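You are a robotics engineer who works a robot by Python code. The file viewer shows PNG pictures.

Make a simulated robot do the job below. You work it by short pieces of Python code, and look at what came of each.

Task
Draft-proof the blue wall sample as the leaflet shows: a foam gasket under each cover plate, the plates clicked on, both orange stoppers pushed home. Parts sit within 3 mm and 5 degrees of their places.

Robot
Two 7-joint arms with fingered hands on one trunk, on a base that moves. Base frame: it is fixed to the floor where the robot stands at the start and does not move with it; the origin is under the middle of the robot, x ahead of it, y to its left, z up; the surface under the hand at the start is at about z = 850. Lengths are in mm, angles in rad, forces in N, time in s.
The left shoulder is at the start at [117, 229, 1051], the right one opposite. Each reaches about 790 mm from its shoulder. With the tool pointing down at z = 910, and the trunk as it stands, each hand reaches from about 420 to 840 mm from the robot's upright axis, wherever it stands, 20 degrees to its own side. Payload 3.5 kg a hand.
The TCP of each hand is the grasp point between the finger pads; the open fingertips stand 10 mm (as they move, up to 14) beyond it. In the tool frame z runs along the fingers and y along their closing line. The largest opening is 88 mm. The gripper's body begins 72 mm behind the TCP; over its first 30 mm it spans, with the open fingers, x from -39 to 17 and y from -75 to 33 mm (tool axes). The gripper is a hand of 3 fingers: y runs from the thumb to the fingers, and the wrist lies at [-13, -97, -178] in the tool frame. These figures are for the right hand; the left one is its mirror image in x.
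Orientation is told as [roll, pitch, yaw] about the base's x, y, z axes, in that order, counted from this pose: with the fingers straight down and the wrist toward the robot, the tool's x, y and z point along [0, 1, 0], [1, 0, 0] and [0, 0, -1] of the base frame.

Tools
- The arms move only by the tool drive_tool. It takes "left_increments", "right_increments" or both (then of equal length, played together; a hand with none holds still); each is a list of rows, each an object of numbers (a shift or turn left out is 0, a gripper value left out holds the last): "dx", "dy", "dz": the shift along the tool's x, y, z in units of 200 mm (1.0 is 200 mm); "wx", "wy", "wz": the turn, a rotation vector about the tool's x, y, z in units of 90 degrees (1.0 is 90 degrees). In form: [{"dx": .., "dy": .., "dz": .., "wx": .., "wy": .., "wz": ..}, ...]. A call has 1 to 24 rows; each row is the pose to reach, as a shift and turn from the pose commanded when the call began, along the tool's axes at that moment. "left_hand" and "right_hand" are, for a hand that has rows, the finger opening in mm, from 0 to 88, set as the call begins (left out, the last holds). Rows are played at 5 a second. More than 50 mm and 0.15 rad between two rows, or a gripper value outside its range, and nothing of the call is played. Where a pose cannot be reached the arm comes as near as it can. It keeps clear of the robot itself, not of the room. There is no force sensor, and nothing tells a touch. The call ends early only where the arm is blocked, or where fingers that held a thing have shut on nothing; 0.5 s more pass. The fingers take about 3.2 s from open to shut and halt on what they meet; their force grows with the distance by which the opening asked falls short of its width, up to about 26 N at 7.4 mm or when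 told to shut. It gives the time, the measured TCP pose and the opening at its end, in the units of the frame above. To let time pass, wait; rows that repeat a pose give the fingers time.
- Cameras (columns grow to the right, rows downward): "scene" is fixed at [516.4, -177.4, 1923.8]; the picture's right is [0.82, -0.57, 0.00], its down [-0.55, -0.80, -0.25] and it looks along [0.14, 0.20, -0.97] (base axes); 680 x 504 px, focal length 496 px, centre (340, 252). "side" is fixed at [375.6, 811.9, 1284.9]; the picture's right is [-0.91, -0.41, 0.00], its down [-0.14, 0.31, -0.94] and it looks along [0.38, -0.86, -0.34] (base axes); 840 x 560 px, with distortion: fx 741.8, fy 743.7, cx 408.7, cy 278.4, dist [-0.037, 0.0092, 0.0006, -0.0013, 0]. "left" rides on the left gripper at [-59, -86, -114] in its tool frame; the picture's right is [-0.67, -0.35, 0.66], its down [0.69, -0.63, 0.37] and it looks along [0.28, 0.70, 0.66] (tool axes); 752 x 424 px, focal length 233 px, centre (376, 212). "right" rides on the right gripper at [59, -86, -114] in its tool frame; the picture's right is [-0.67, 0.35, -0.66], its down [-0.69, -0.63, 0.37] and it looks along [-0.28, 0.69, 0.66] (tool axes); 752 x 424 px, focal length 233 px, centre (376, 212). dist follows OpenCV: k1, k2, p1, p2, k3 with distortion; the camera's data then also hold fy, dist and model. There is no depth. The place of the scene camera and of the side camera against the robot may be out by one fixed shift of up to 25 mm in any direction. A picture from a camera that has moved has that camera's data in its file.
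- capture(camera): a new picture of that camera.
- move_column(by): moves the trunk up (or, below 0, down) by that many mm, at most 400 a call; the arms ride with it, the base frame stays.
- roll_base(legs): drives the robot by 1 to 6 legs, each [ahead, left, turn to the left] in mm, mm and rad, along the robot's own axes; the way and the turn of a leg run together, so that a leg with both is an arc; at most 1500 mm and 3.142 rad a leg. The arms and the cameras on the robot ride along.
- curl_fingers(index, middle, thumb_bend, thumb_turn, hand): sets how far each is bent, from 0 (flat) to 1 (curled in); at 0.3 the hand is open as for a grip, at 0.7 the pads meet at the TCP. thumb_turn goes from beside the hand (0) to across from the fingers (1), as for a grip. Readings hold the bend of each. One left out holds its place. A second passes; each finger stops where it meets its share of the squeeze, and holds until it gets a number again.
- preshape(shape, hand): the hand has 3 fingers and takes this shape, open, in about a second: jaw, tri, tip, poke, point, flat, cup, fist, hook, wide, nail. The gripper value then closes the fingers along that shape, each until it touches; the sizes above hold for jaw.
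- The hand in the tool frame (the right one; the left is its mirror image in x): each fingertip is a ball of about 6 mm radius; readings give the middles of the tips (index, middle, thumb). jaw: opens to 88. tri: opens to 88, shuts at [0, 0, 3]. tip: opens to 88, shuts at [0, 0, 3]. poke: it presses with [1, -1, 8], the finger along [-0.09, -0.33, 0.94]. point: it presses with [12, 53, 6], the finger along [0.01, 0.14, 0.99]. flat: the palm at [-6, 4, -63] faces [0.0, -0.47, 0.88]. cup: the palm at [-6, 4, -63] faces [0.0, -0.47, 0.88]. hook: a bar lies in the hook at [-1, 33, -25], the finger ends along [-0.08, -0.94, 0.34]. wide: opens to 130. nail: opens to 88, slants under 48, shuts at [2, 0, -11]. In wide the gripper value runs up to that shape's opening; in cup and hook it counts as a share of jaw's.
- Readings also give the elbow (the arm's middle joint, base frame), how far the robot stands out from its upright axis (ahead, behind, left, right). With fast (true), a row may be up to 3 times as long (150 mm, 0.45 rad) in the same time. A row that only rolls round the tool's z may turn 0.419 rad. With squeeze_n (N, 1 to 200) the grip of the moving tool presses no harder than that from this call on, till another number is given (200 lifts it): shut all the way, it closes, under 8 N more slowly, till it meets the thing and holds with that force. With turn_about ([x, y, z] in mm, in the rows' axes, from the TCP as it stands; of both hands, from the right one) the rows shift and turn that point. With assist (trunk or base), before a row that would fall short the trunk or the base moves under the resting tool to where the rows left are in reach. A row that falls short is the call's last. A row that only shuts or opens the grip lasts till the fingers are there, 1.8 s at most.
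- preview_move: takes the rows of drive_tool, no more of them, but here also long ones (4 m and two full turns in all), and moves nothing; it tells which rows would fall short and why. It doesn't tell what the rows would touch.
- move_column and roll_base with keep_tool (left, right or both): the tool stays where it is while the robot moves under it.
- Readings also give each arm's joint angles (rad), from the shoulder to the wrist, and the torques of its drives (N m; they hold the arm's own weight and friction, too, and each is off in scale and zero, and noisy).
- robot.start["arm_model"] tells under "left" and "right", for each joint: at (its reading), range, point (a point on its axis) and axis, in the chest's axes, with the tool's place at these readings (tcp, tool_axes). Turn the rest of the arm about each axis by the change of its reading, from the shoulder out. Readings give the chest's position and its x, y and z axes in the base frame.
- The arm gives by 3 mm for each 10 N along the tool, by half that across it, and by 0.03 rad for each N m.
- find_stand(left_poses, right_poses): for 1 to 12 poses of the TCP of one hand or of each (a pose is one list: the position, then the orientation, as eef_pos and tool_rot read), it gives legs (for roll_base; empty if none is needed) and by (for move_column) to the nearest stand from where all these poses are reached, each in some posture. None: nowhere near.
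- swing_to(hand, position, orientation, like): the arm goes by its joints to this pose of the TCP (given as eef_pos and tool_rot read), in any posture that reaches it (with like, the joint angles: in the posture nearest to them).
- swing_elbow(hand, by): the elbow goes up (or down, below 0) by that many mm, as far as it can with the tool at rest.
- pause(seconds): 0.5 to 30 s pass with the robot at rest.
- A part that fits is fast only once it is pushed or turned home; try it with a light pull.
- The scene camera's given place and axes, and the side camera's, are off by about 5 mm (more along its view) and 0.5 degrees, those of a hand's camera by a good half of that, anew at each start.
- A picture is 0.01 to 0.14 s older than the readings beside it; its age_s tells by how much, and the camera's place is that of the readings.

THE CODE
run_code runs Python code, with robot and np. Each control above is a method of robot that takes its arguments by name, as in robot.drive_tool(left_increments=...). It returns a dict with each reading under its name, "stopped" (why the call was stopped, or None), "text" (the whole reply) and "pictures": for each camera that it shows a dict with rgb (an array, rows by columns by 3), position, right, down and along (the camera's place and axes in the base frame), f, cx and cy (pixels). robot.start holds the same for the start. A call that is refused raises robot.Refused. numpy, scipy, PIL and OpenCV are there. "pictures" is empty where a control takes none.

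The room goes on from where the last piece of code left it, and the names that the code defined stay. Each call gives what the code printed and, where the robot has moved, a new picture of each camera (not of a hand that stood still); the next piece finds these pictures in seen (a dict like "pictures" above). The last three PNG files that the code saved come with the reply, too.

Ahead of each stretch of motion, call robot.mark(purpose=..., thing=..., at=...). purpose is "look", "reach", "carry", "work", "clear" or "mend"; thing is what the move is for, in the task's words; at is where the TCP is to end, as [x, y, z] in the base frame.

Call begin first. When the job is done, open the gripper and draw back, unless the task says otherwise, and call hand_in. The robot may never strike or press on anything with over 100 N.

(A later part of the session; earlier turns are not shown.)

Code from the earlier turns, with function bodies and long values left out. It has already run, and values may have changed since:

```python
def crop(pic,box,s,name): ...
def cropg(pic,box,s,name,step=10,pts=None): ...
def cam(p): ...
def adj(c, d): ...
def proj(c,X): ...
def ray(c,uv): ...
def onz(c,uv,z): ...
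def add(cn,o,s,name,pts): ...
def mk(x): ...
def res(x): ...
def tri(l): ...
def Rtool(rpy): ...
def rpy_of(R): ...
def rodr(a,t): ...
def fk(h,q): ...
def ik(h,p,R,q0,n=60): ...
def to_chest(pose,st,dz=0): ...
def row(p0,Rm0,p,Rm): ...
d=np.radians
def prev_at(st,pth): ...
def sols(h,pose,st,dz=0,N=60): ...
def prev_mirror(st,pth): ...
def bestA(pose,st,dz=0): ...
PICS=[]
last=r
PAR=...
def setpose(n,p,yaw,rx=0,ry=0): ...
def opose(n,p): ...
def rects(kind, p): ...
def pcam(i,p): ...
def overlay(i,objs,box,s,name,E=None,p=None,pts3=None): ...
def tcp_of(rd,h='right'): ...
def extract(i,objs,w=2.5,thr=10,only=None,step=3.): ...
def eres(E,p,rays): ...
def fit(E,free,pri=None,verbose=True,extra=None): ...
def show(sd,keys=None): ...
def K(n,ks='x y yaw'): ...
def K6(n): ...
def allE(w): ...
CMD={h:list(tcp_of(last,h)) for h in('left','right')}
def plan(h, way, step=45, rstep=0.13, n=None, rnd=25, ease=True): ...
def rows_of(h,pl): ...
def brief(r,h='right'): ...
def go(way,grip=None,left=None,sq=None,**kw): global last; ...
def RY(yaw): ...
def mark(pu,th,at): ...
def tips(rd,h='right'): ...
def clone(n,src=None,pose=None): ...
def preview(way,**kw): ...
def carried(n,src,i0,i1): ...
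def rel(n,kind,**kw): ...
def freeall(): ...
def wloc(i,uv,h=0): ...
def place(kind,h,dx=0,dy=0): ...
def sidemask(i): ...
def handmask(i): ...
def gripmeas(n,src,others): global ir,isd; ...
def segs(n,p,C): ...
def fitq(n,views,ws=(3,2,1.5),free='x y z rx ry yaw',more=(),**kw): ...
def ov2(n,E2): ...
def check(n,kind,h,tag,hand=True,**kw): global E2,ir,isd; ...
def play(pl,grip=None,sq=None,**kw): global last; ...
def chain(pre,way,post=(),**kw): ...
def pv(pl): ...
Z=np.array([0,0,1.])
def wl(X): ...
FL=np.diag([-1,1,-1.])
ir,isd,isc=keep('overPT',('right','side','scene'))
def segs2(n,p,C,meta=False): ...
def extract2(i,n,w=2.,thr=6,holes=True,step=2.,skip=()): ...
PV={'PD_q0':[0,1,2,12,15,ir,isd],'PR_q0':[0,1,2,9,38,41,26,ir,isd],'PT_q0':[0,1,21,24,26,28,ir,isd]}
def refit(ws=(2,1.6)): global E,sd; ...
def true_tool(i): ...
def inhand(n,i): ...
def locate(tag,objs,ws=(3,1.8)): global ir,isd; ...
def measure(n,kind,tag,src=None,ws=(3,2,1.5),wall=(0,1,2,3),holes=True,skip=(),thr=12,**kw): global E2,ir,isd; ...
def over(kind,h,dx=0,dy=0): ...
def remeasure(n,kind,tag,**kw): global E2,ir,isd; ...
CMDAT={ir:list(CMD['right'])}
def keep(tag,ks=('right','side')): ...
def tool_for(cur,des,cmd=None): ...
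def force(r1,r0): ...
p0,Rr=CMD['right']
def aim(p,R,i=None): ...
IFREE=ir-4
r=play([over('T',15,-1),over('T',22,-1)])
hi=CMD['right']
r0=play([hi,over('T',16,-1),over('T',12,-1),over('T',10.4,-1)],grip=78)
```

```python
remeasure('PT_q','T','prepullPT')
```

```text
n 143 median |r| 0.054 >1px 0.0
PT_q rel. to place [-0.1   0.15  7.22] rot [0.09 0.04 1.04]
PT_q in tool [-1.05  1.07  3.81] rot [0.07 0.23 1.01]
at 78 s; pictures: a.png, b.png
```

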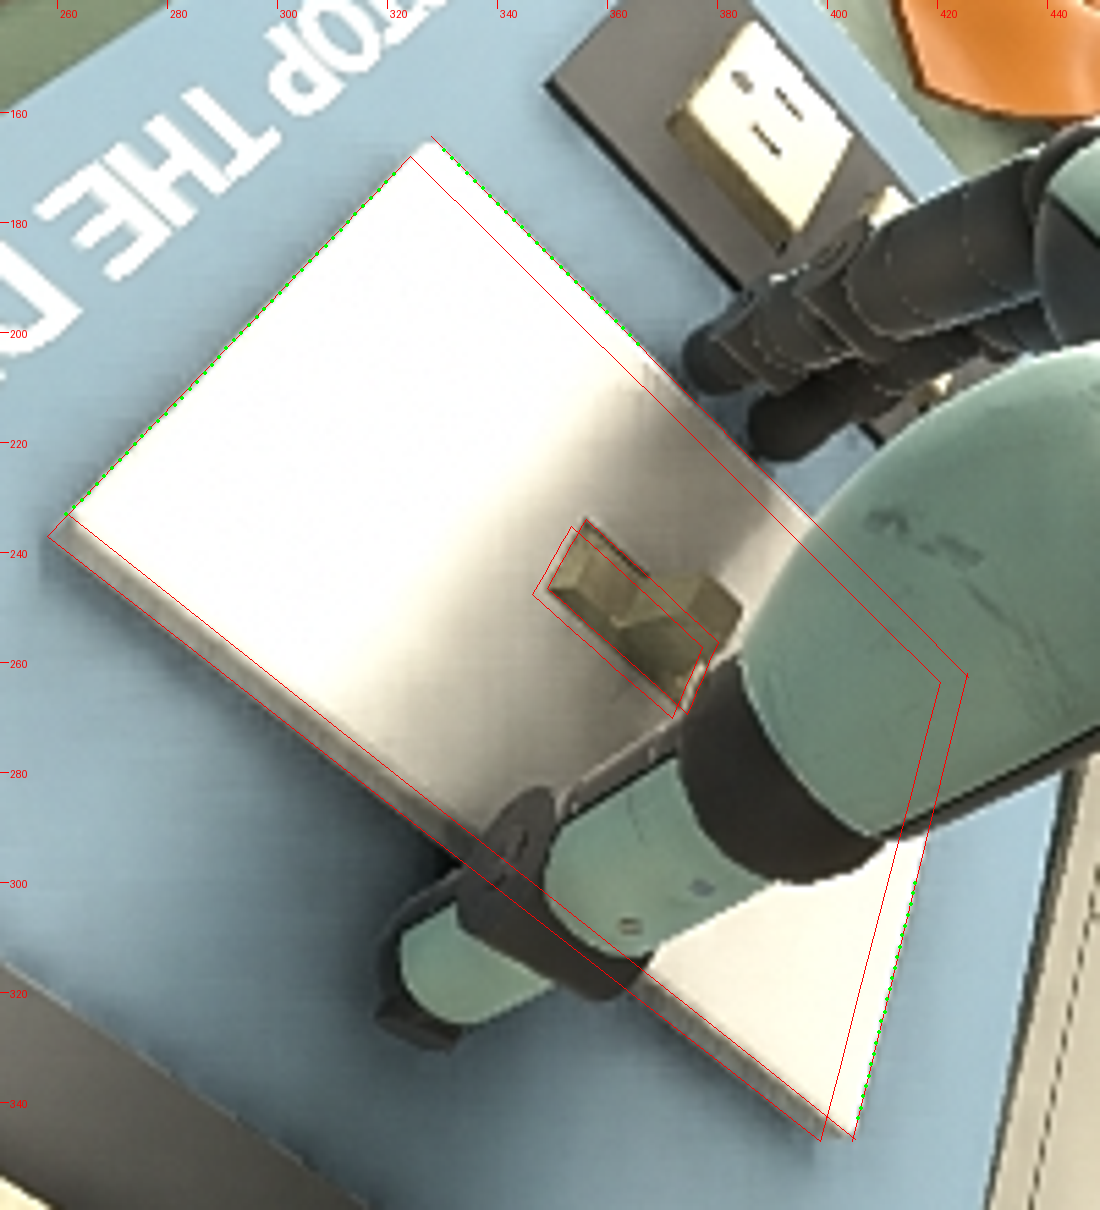

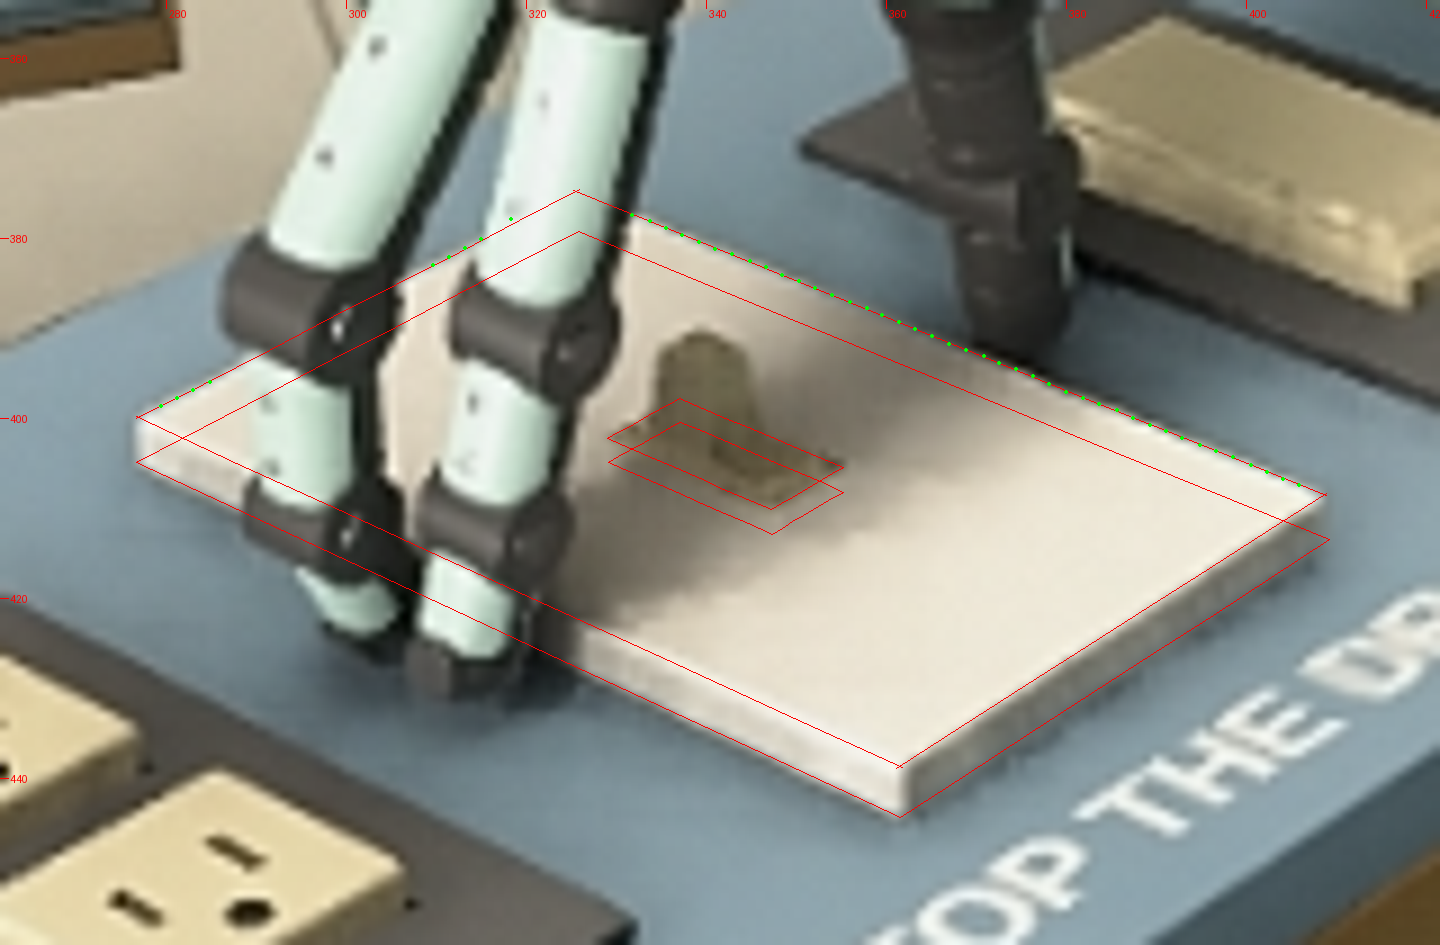

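```python
p0,Rr=CMD['right']; p1=p0+Rr@np.array([0,.8,.8])
r=play([(p1,Rr),(p1,Rr)],grip=63,sq=6); force(r,r0)
r=play([(p1+1.2*Z,Rr),(p1+2.4*Z,Rr)]); force(r,r0)
```

```text
t 79.3 stopped None pos [687.6 256.5 908. ] rpy [-0.11 -0.11 74.14] err [-0.77  0.06  0.95] [ 0.15 -0.19  0.15] w 70.1 tips [[4.8, 38.8, 4.4], [-9.0, 39.3, 3.6], [0.1, -42.8, 3.4]] 
   q [2.279, 0.876, -1.815, 1.827, 1.951, -0.668, 0.508] tau [12.37, 2.61, 5.12, -2.06, 0.05, -0.02, 0.01] elbow [620.0, -110.5, 1179.4] chest [241.2, 125.6, 1030.9]
force on hand [-0.27 -0.86  2.02]
t 79.9 stopped None pos [688.  256.6 908.3] rpy [-0.11  0.   74.14] err [-0.37  0.16 -1.15] [ 0.04 -0.16  0.15] w 70.2 tips [[4.8, 38.8, 4.4], [-9.0, 39.3, 3.6], [0.1, -40.0, 3.0]] 
   q [2.281, 0.878, -1.813, 1.827, 1.958, -0.674, 0.504] tau [14.26, 4.02, 6.28, -2.85, -0.17, 0.45, 0.06] elbow [618.0, -110.5, 1178.5] chest [241.3, 125.5, 1030.8]
force on hand [-1.04 -0.58 -2.45]
at 80 s; pictures: scene, right, side
```

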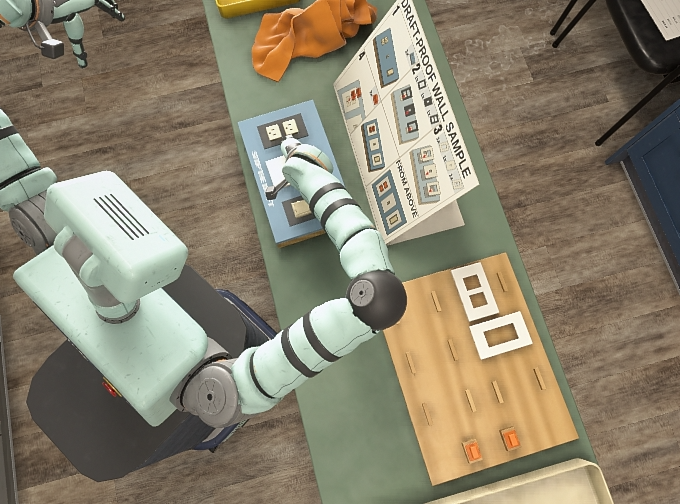

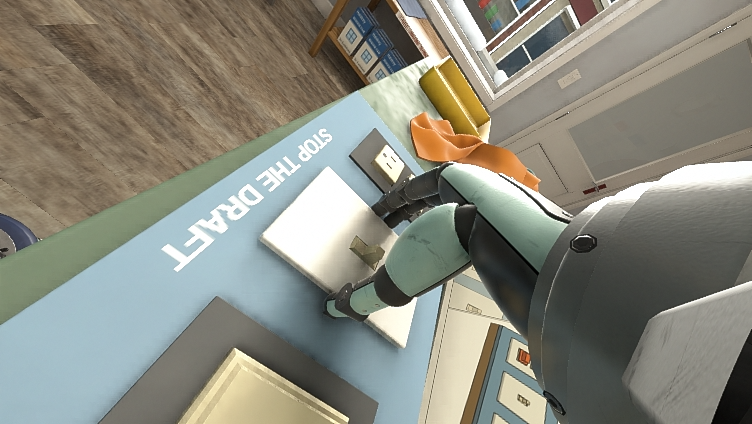

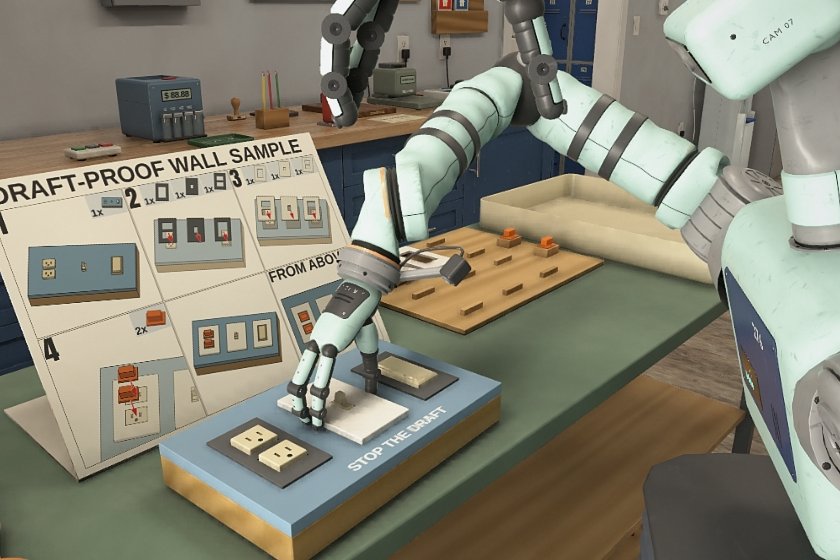

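```python
remeasure('PT_q','T','pullPT')
```

```text
n 134 median |r| 0.048 >1px 0.015
PT_q rel. to place [0.01 0.16 7.19] rot [0.02 0.04 1.02]
PT_q in tool [-1.21  0.31  3.71] rot [0.   0.15 1.01]
at 80 s; pictures: a.png, b.png
```

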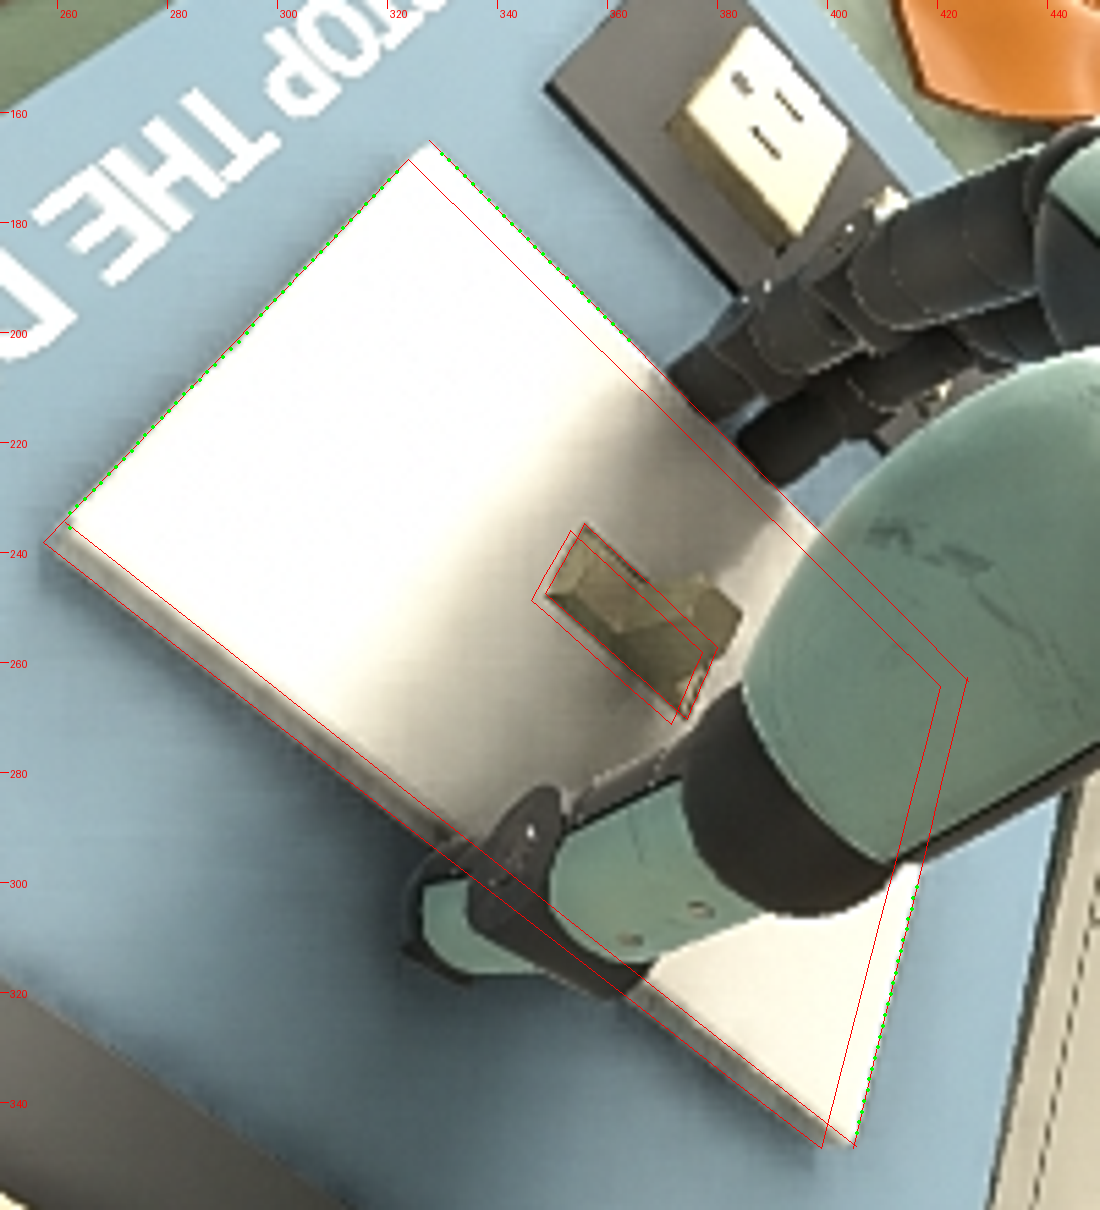

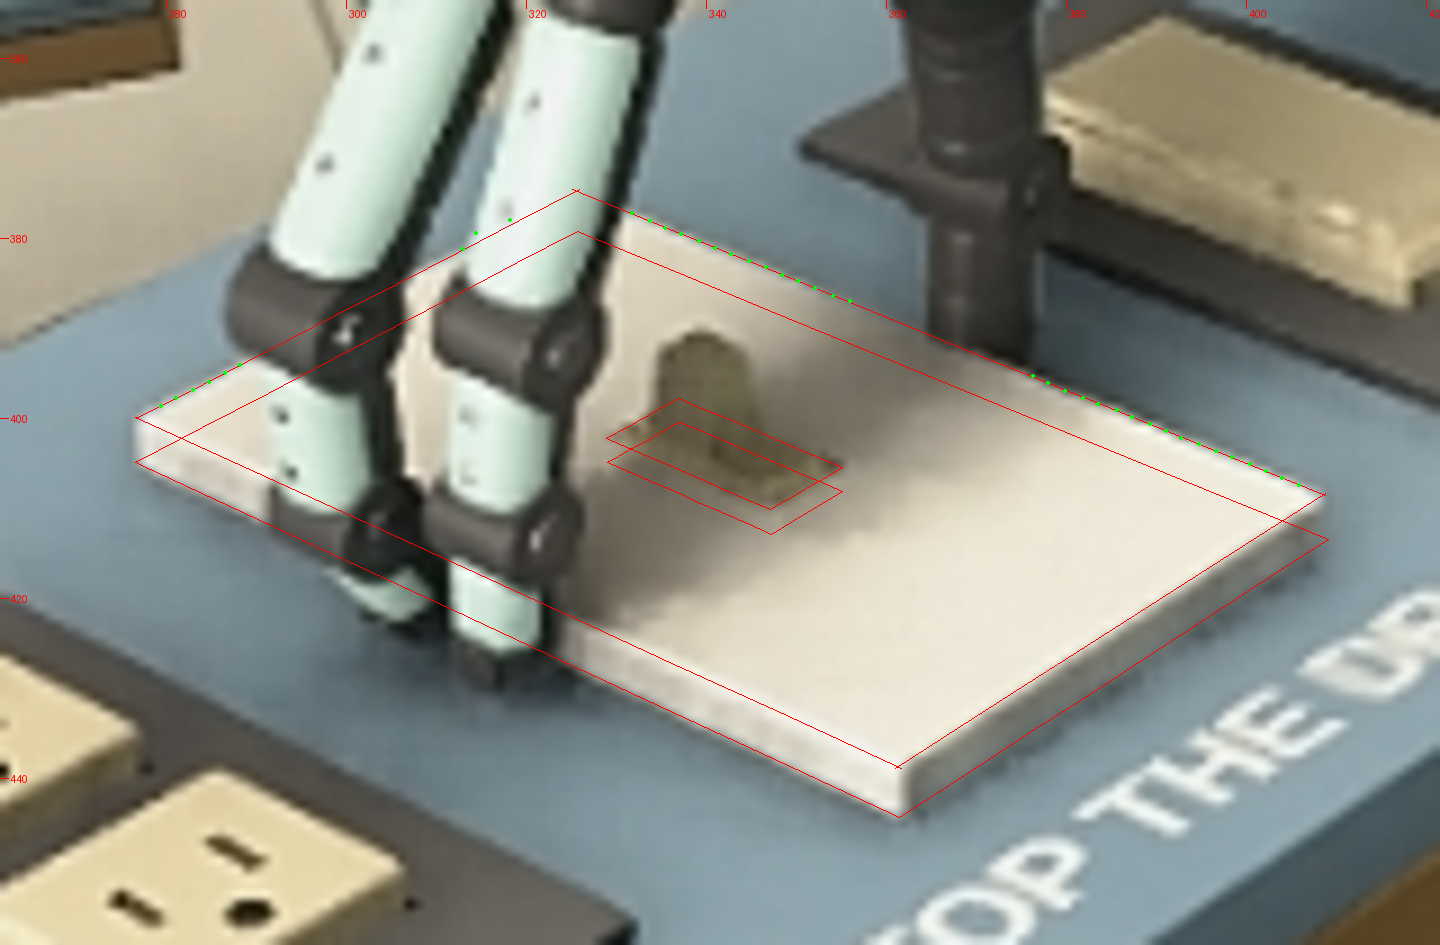

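```python
clone('PT_qp','PT_q'); PAR['PT_qp.rx']=PAR['PT_qp.ry']=0
p0,Rr=CMD['right']
mark('clear','cover plate for the toggle switch',p0+45*Z)
r=play([(p0,Rr)],grip=80)
t,R=opose('PD_q0',PAR); Rg=R@rodr([1,0,0],d(2.2))@FL; print(np.degrees(rpy_of(Rg)))
pl=chain([(p0+15*Z,Rr)],[(p0+50*Z,Rr),([665,-20,960],RY(30)),([760,-155,945],RY(-2)),(t+[-10,0,55],Rg),(t+R[:,2]*22,Rg)],rnd=22)
if pv(pl):
    mark('reach','cover plate for the outlet',t+2*Z)
    r=play(pl)
```

```text
t 81.1 stopped None pos [688.6 256.5 909.4] rpy [-0.11  0.   74.14] err [ 0.23  0.06 -0.05] [ 0.04 -0.16  0.15] w 80.4 tips [[6.4, 43.9, 3.7], [-9.2, 46.2, 2.9], [-0.6, -46.0, 2.2]] 
   q [2.281, 0.878, -1.812, 1.826, 1.96, -0.675, 0.504] tau [13.02, 3.06, 5.51, -2.08, -0.09, 0.3, 0.05] elbow [617.5, -111.6, 1179.6] chest [241.2, 125.5, 1030.9]
[  0.09   3.47 -18.08]
17 every row is in reach
t 85.0 stopped None pos [ 856.8 -185.   891.1] rpy [  0.     3.38 -18.11] err [0.48 0.97 0.58] [-0.11 -0.05 -0.02] w 80.9 tips [[5.2, 43.2, 3.8], [-9.2, 46.2, 2.9], [0.0, -47.7, 2.1]] 
   q [2.286, 1.618, -2.15, 1.719, 1.669, -1.148, 1.496] tau [8.93, -1.39, 5.52, -1.63, -0.25, 0.08, 0.06] elbow [527.4, -310.1, 1150.6] chest [241.3, 124.2, 1029.9]
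at 85 s; pictures: scene, right, side
```

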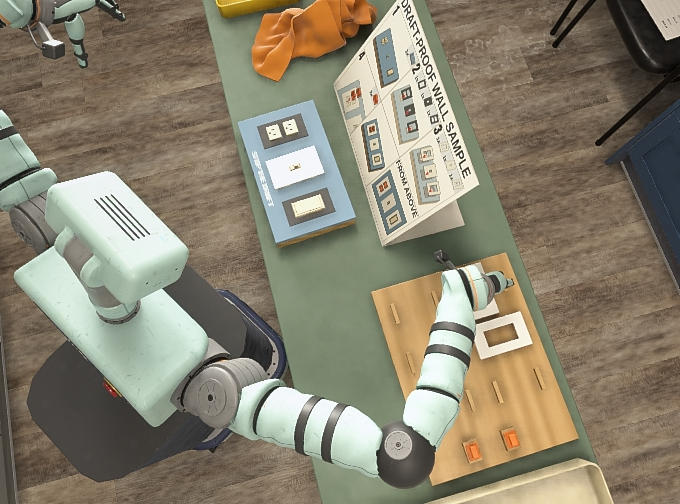

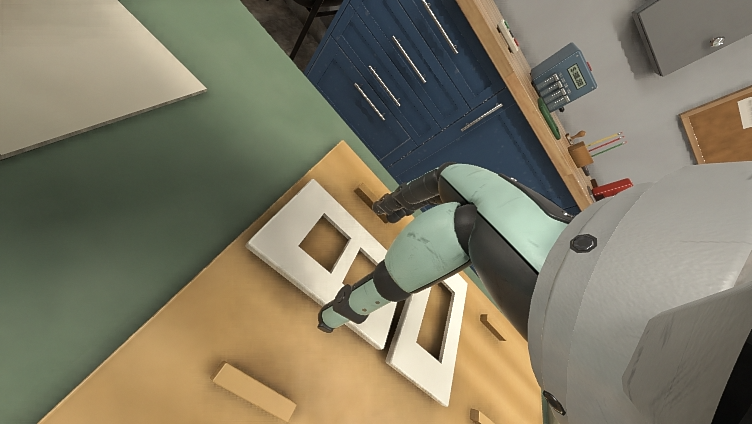

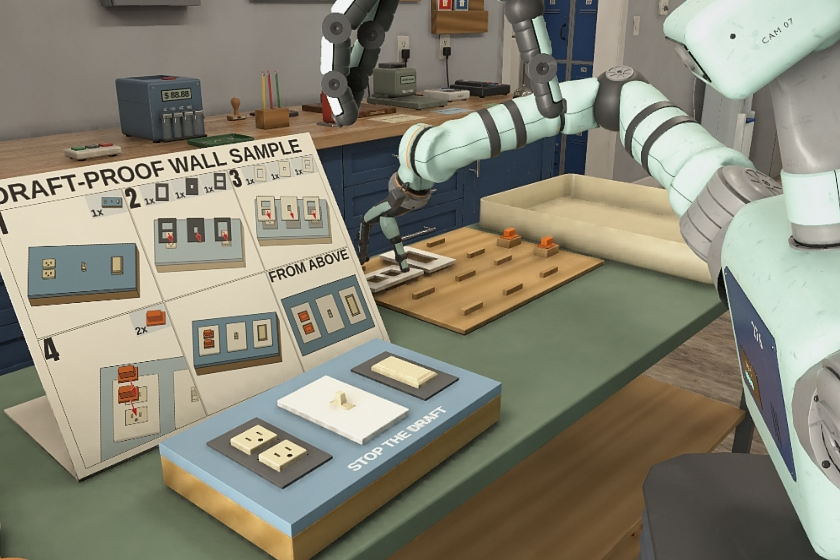

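```python
locate('overPD',['PD_q0','PR_q0']); IFREE=ir
E3=[e for i in PV['PD_q0']+[ir] for e in extract2(i,'PD_q0',1.6,thr=15)]; show(fit(E3,K('PD_q0','x y z rx ry yaw'))); inhand('PD_q0',ir); print(CMDAT[ir][0]-true_tool(ir)[0])
overlay(ir,['B','PD_q0','PR_q0'],(180,100,470,424),4,'a.png',E3,pts3=tips(last))
```

```text
pic76 0=0.53(0.21) 1=0.14(0.20) 2=0.19(0.18) 3=0.05(0.06) 4=-0.11(0.06) 5=-0.03(0.04)
n 935 median |r| 0.08 >1px 0.0
PD_q0 x=854.27(0.07) y=-185.26(0.04) z=868.62(0.06) rx=-5.66(0.11) ry=0.08(0.09) yaw=-108.11(0.11)
PD_q0 in tool [ 0.44 -0.95 22.74] rot [-2.22  0.05  0.04]
[-0.01  0.44 -0.74]
at 85 s; pictures: a.png
```

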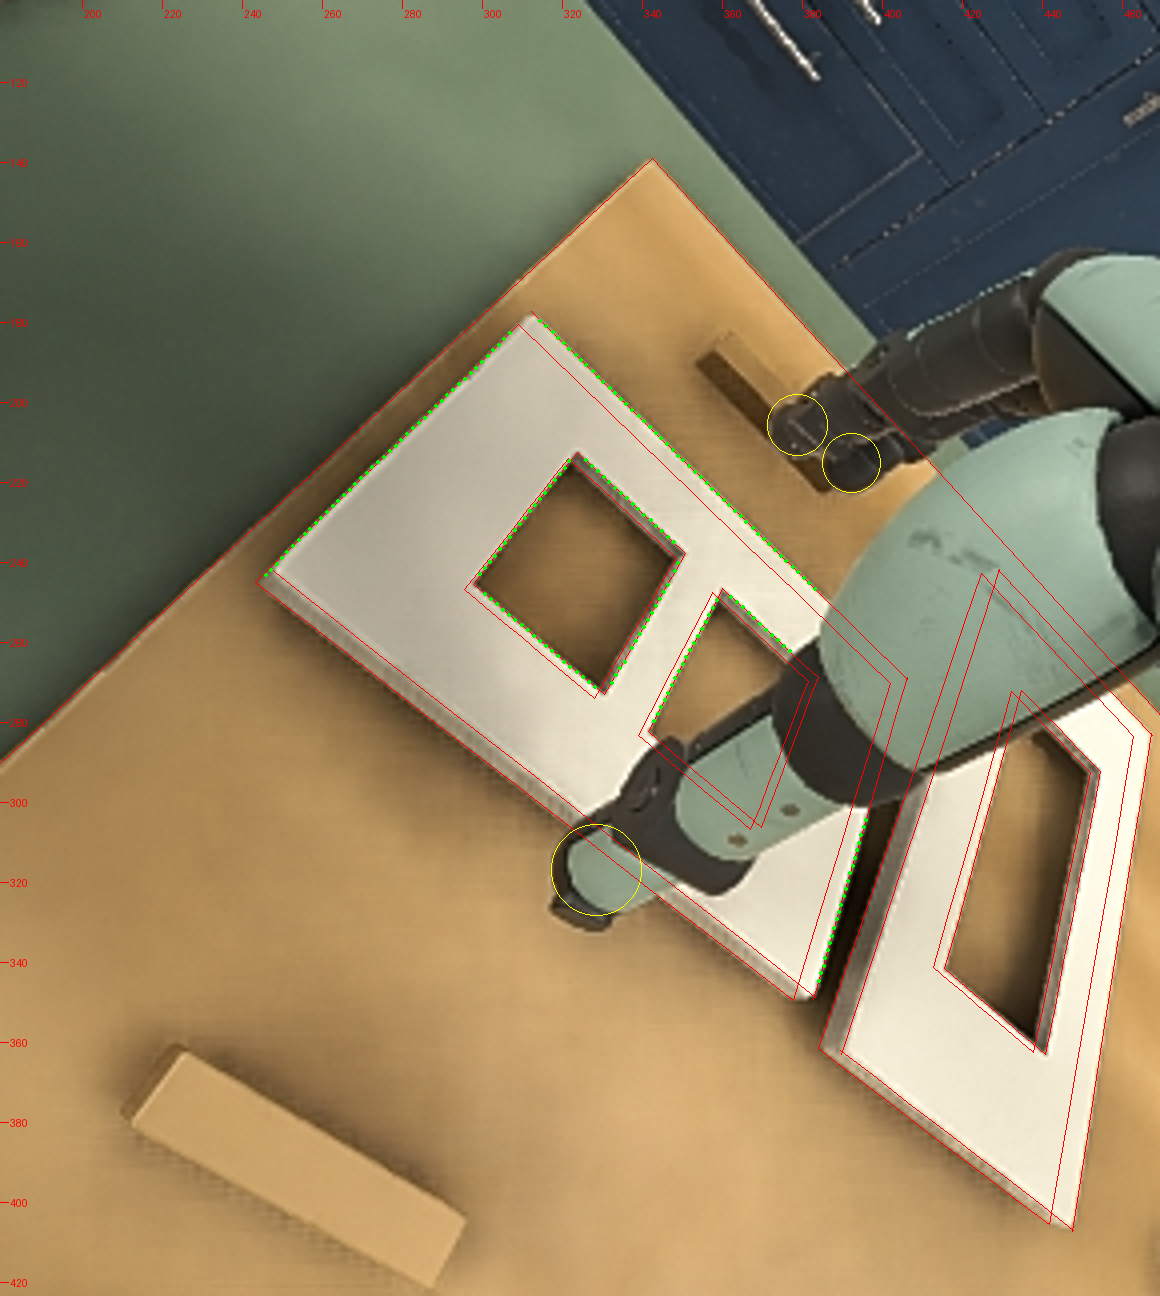

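```python
t,R=opose('PD_q0',PAR); rl=R.T@(onz(pcam(ir,PAR),(697/4+180,362/4+100),PAR['B.z'])-t); print('rail',rl)
pg=t+R@np.array([-1.2,-.5,2.0]); pg=pg+Z*(10.7-((pg+Rg@[-2,44,0])[2]-PAR['B.z'])); print(R.T@(pg-t))
if rl[1]>55:
    r0=last
    r=play([aim(pg+R[:,2]*h,Rg) for h in (12,4,0)],grip=77); force(r,r0)
    p1,R1=aim(pg-.9*Z,Rg)
    r=play([(p1,R1),(p1,R1)],grip=0,sq=7.5); force(r,r0)
```

```text
rail [-24.22  63.1   -4.42]
[-1.2  -0.57  2.72]
t 86.7 stopped None pos [ 855.  -183.4  872.7] rpy [ -0.06   3.32 -18.22] err [0.66 0.19 2.05] [-0.26 -0.09 -0.19] w 76.9 tips [[5.6, 44.3, 3.0], [-9.6, 44.4, 2.8], [-0.1, -45.8, 2.8]] 
   q [2.192, 1.616, -2.093, 1.742, 1.606, -1.126, 1.543] tau [9.88, -1.09, 5.72, -1.59, -0.29, 0.0, 0.07] elbow [529.6, -311.7, 1140.1] chest [241.1, 124.2, 1030.4]
force on hand [ 1.59  0.27 -2.39]
t 88.1 stopped None pos [ 853.8 -183.5  870.3] rpy [ -0.06   3.32 -18.22] err [-0.54  0.09  0.55] [-0.26 -0.09 -0.19] w 66.0 tips [[5.1, 37.2, 4.4], [-9.0, 38.3, 2.8], [0.5, -41.0, 1.9]] 
   q [2.192, 1.616, -2.093, 1.744, 1.604, -1.124, 1.543] tau [9.35, -1.19, 5.75, -1.72, -0.32, 0.03, 0.04] elbow [529.6, -311.7, 1140.1] chest [241.0, 124.2, 1030.4]
force on hand [ 0.5   0.27 -1.21]
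at 88 s; pictures: scene, right, side
```

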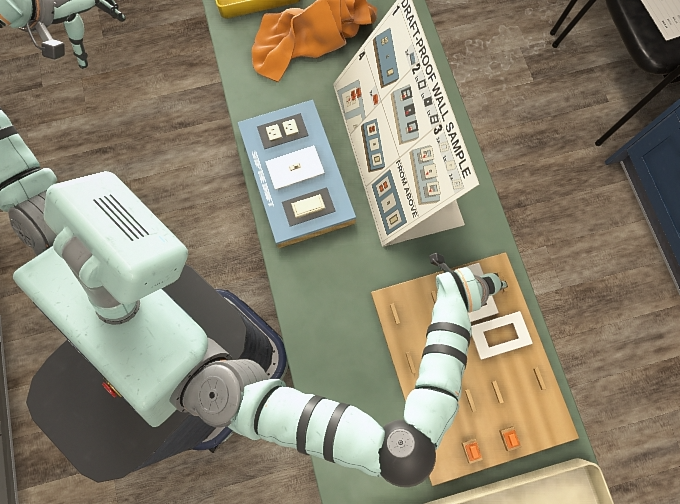

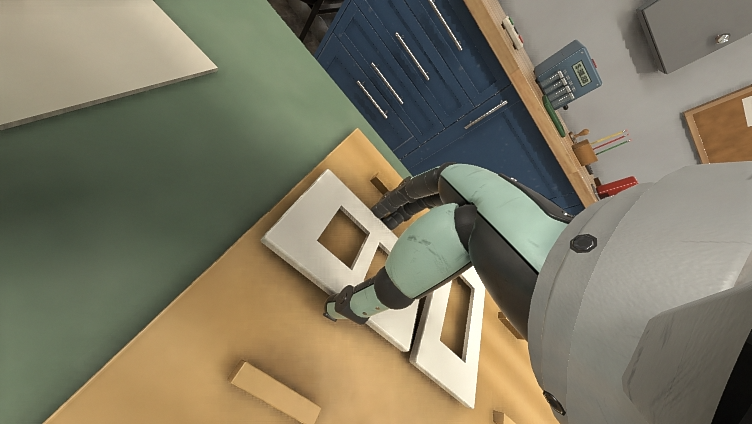

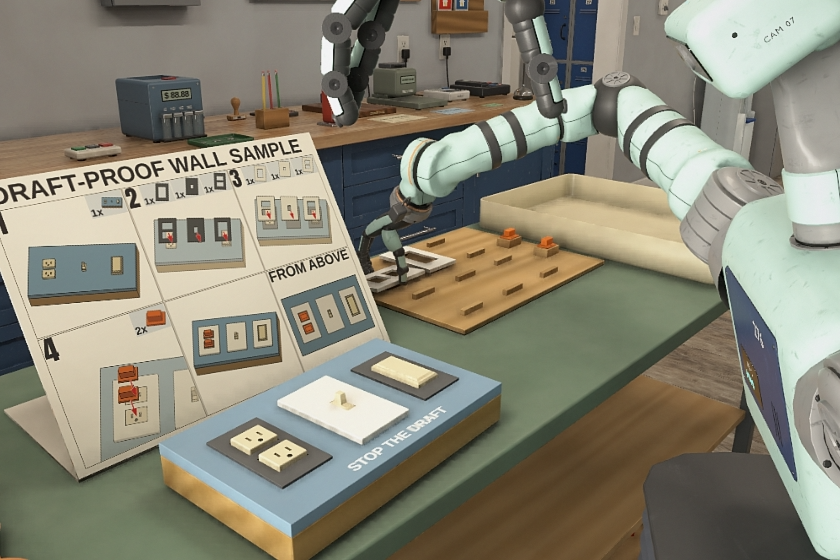

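```python
locate('gripPD',['PR_q0']); clone('PD_q','PD_q0'); E2,s2=fitq('PD_q',[ir,isd],(4,3,2,1.5),thr=15); show(s2); inhand('PD_q',ir)
tp,TR=true_tool(ir); print('finger plane height',(tp+TR@[-2,41,0])[2]-PAR['B.z'])
ov2('PD_q',E2)
```

```text
pic78 0=-0.10(0.30) 1=-0.02(0.23) 2=0.57(0.27) 3=-0.06(0.07) 4=0.04(0.08) 5=-0.10(0.06)
n 223 median |r| 0.068 >1px 0.018
PD_q x=851.43(0.15) y=-185.22(0.12) z=868.94(0.16) rx=-5.97(0.23) ry=-0.05(0.20) yaw=-107.25(0.25)
PD_q in tool [-2.24 -0.96  2.47] rot [-2.74 -0.13  0.84]
finger plane height 11.008530296152344
at 88 s; pictures: a.png, b.png
```

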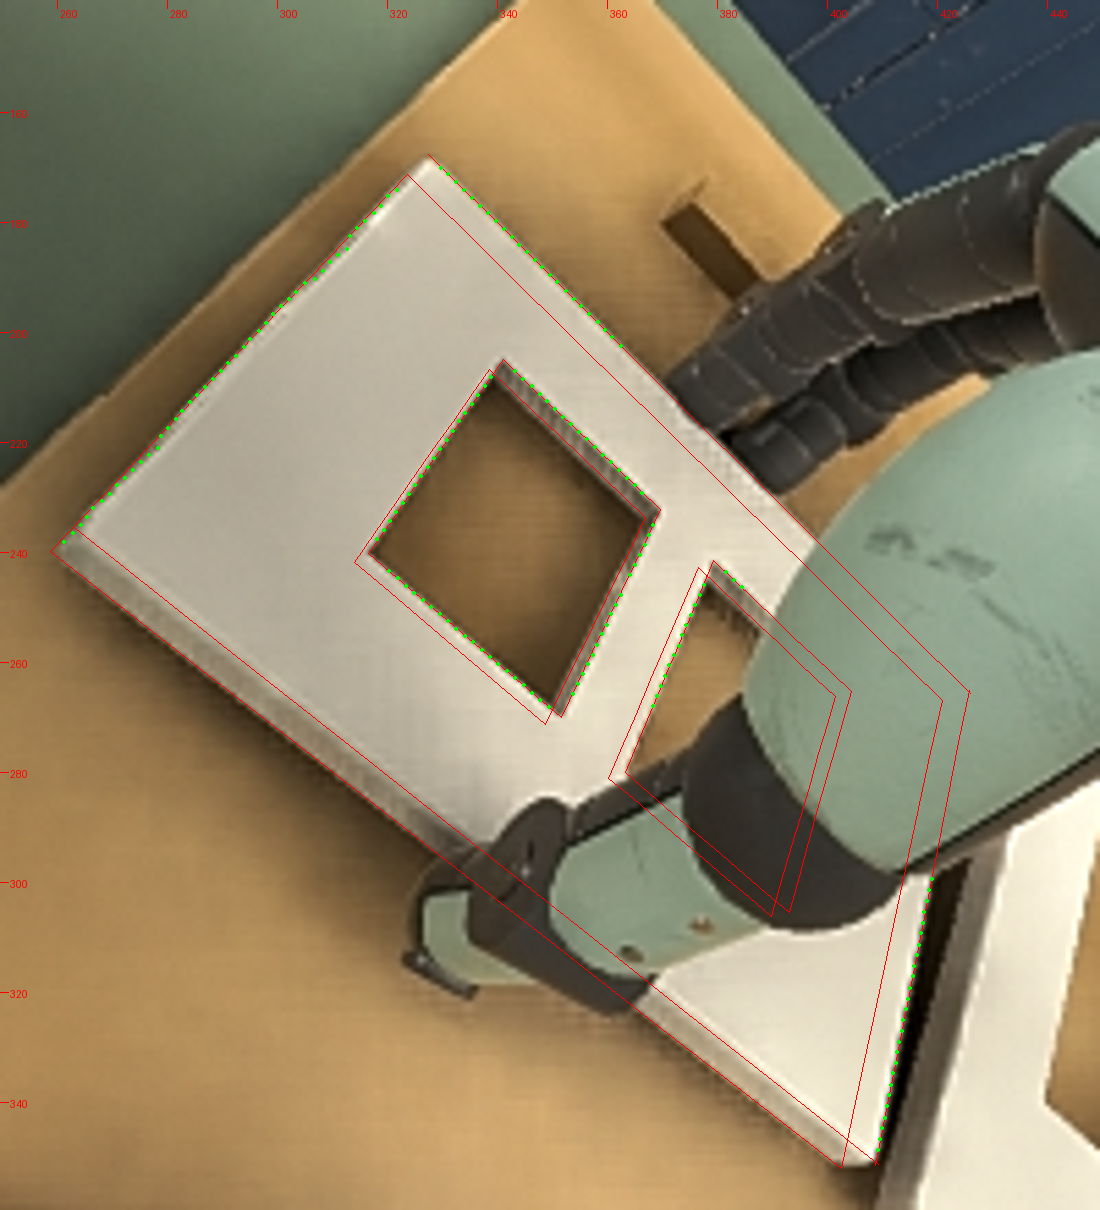

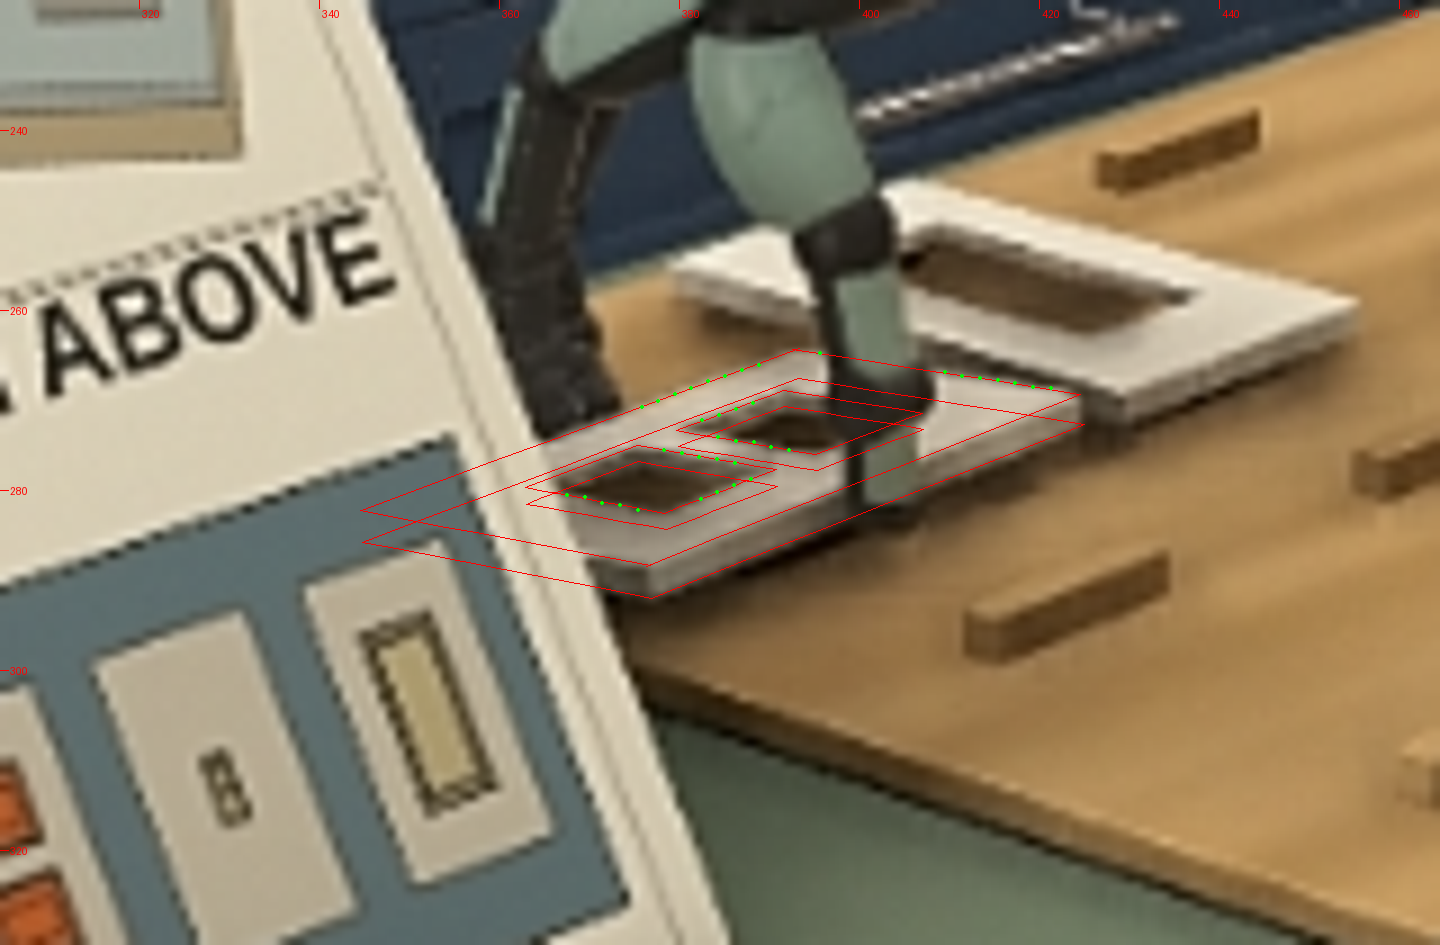

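```python
p0,Rr=CMD['right']
mark('carry','cover plate for the outlet',place('D',10)[0])
r=play([(p0+h*Z,Rr) for h in (.7,1.5,3,5.5,9,13)])
```

```text
t 89.9 stopped None pos [ 854.  -184.6  882.9] rpy [ -0.06   3.32 -18.22] err [-0.34 -1.01  0.15] [-0.26 -0.09 -0.19] w 62.2 tips [[5.3, 33.6, 4.1], [-9.0, 36.7, 2.5], [0.4, -37.7, 2.7]] 
   q [2.213, 1.627, -2.079, 1.738, 1.637, -1.157, 1.522] tau [9.19, -1.43, 5.8, -1.81, -0.31, 0.06, 0.06] elbow [524.6, -316.8, 1143.8] chest [241.1, 124.1, 1030.4]
at 90 s; pictures: scene, right, side
```

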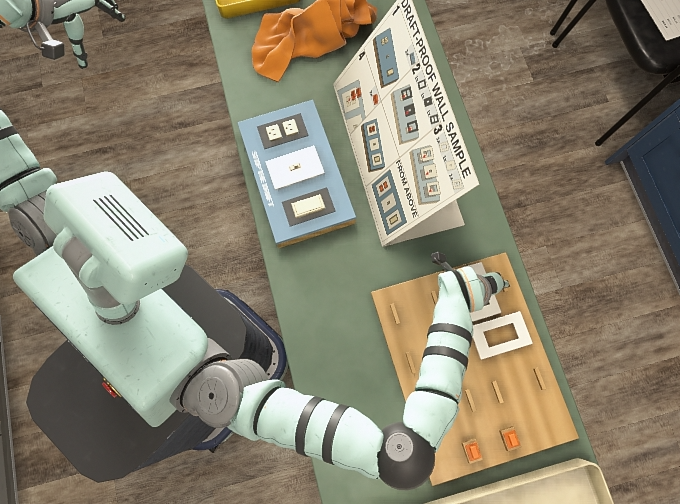

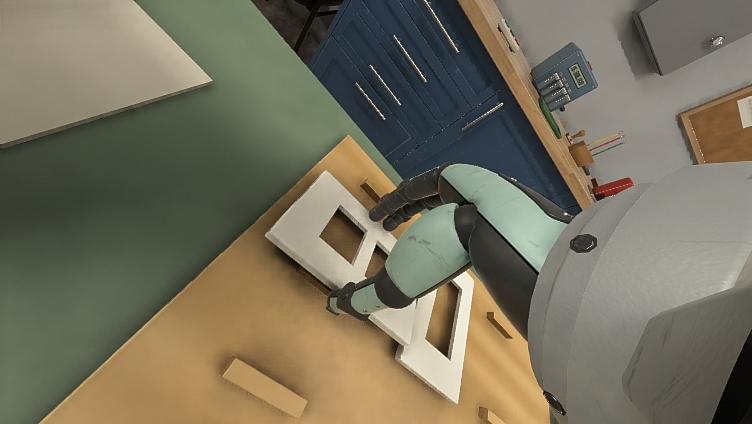

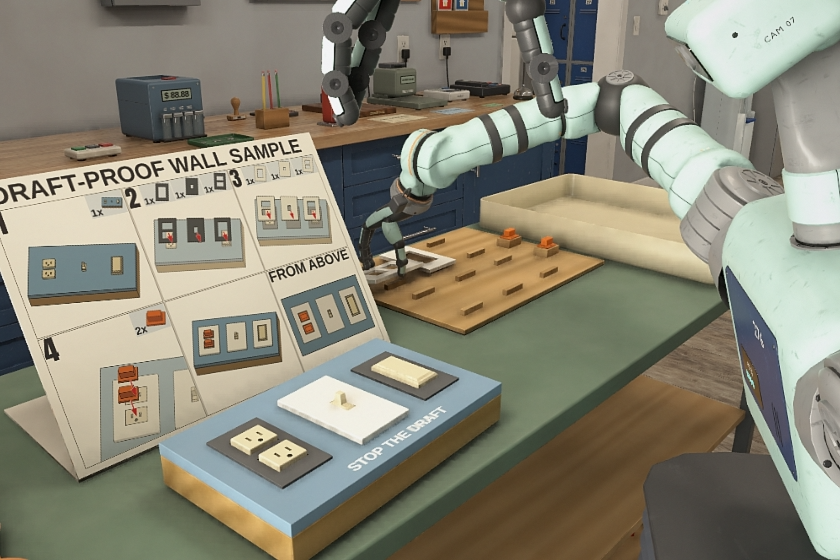

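```python
i0=ir; locate('liftPD',['PR_q0']); carried('PD_q','PD_q',i0,ir); E2,s2=fitq('PD_q',[ir,isd],(5,3,2,1.5),thr=15); inhand('PD_q',ir)
ov2('PD_q',E2)
```

```text
pic80 0=-0.18(0.31) 1=0.37(0.24) 2=-0.51(0.26) 3=0.03(0.07) 4=-0.02(0.08) 5=-0.06(0.06)
n 202 median |r| 0.108 >1px 0.045
PD_q in tool [-2.12  2.61  5.29] rot [-7.39  0.17  0.85]
at 90 s; pictures: a.png, b.png
```

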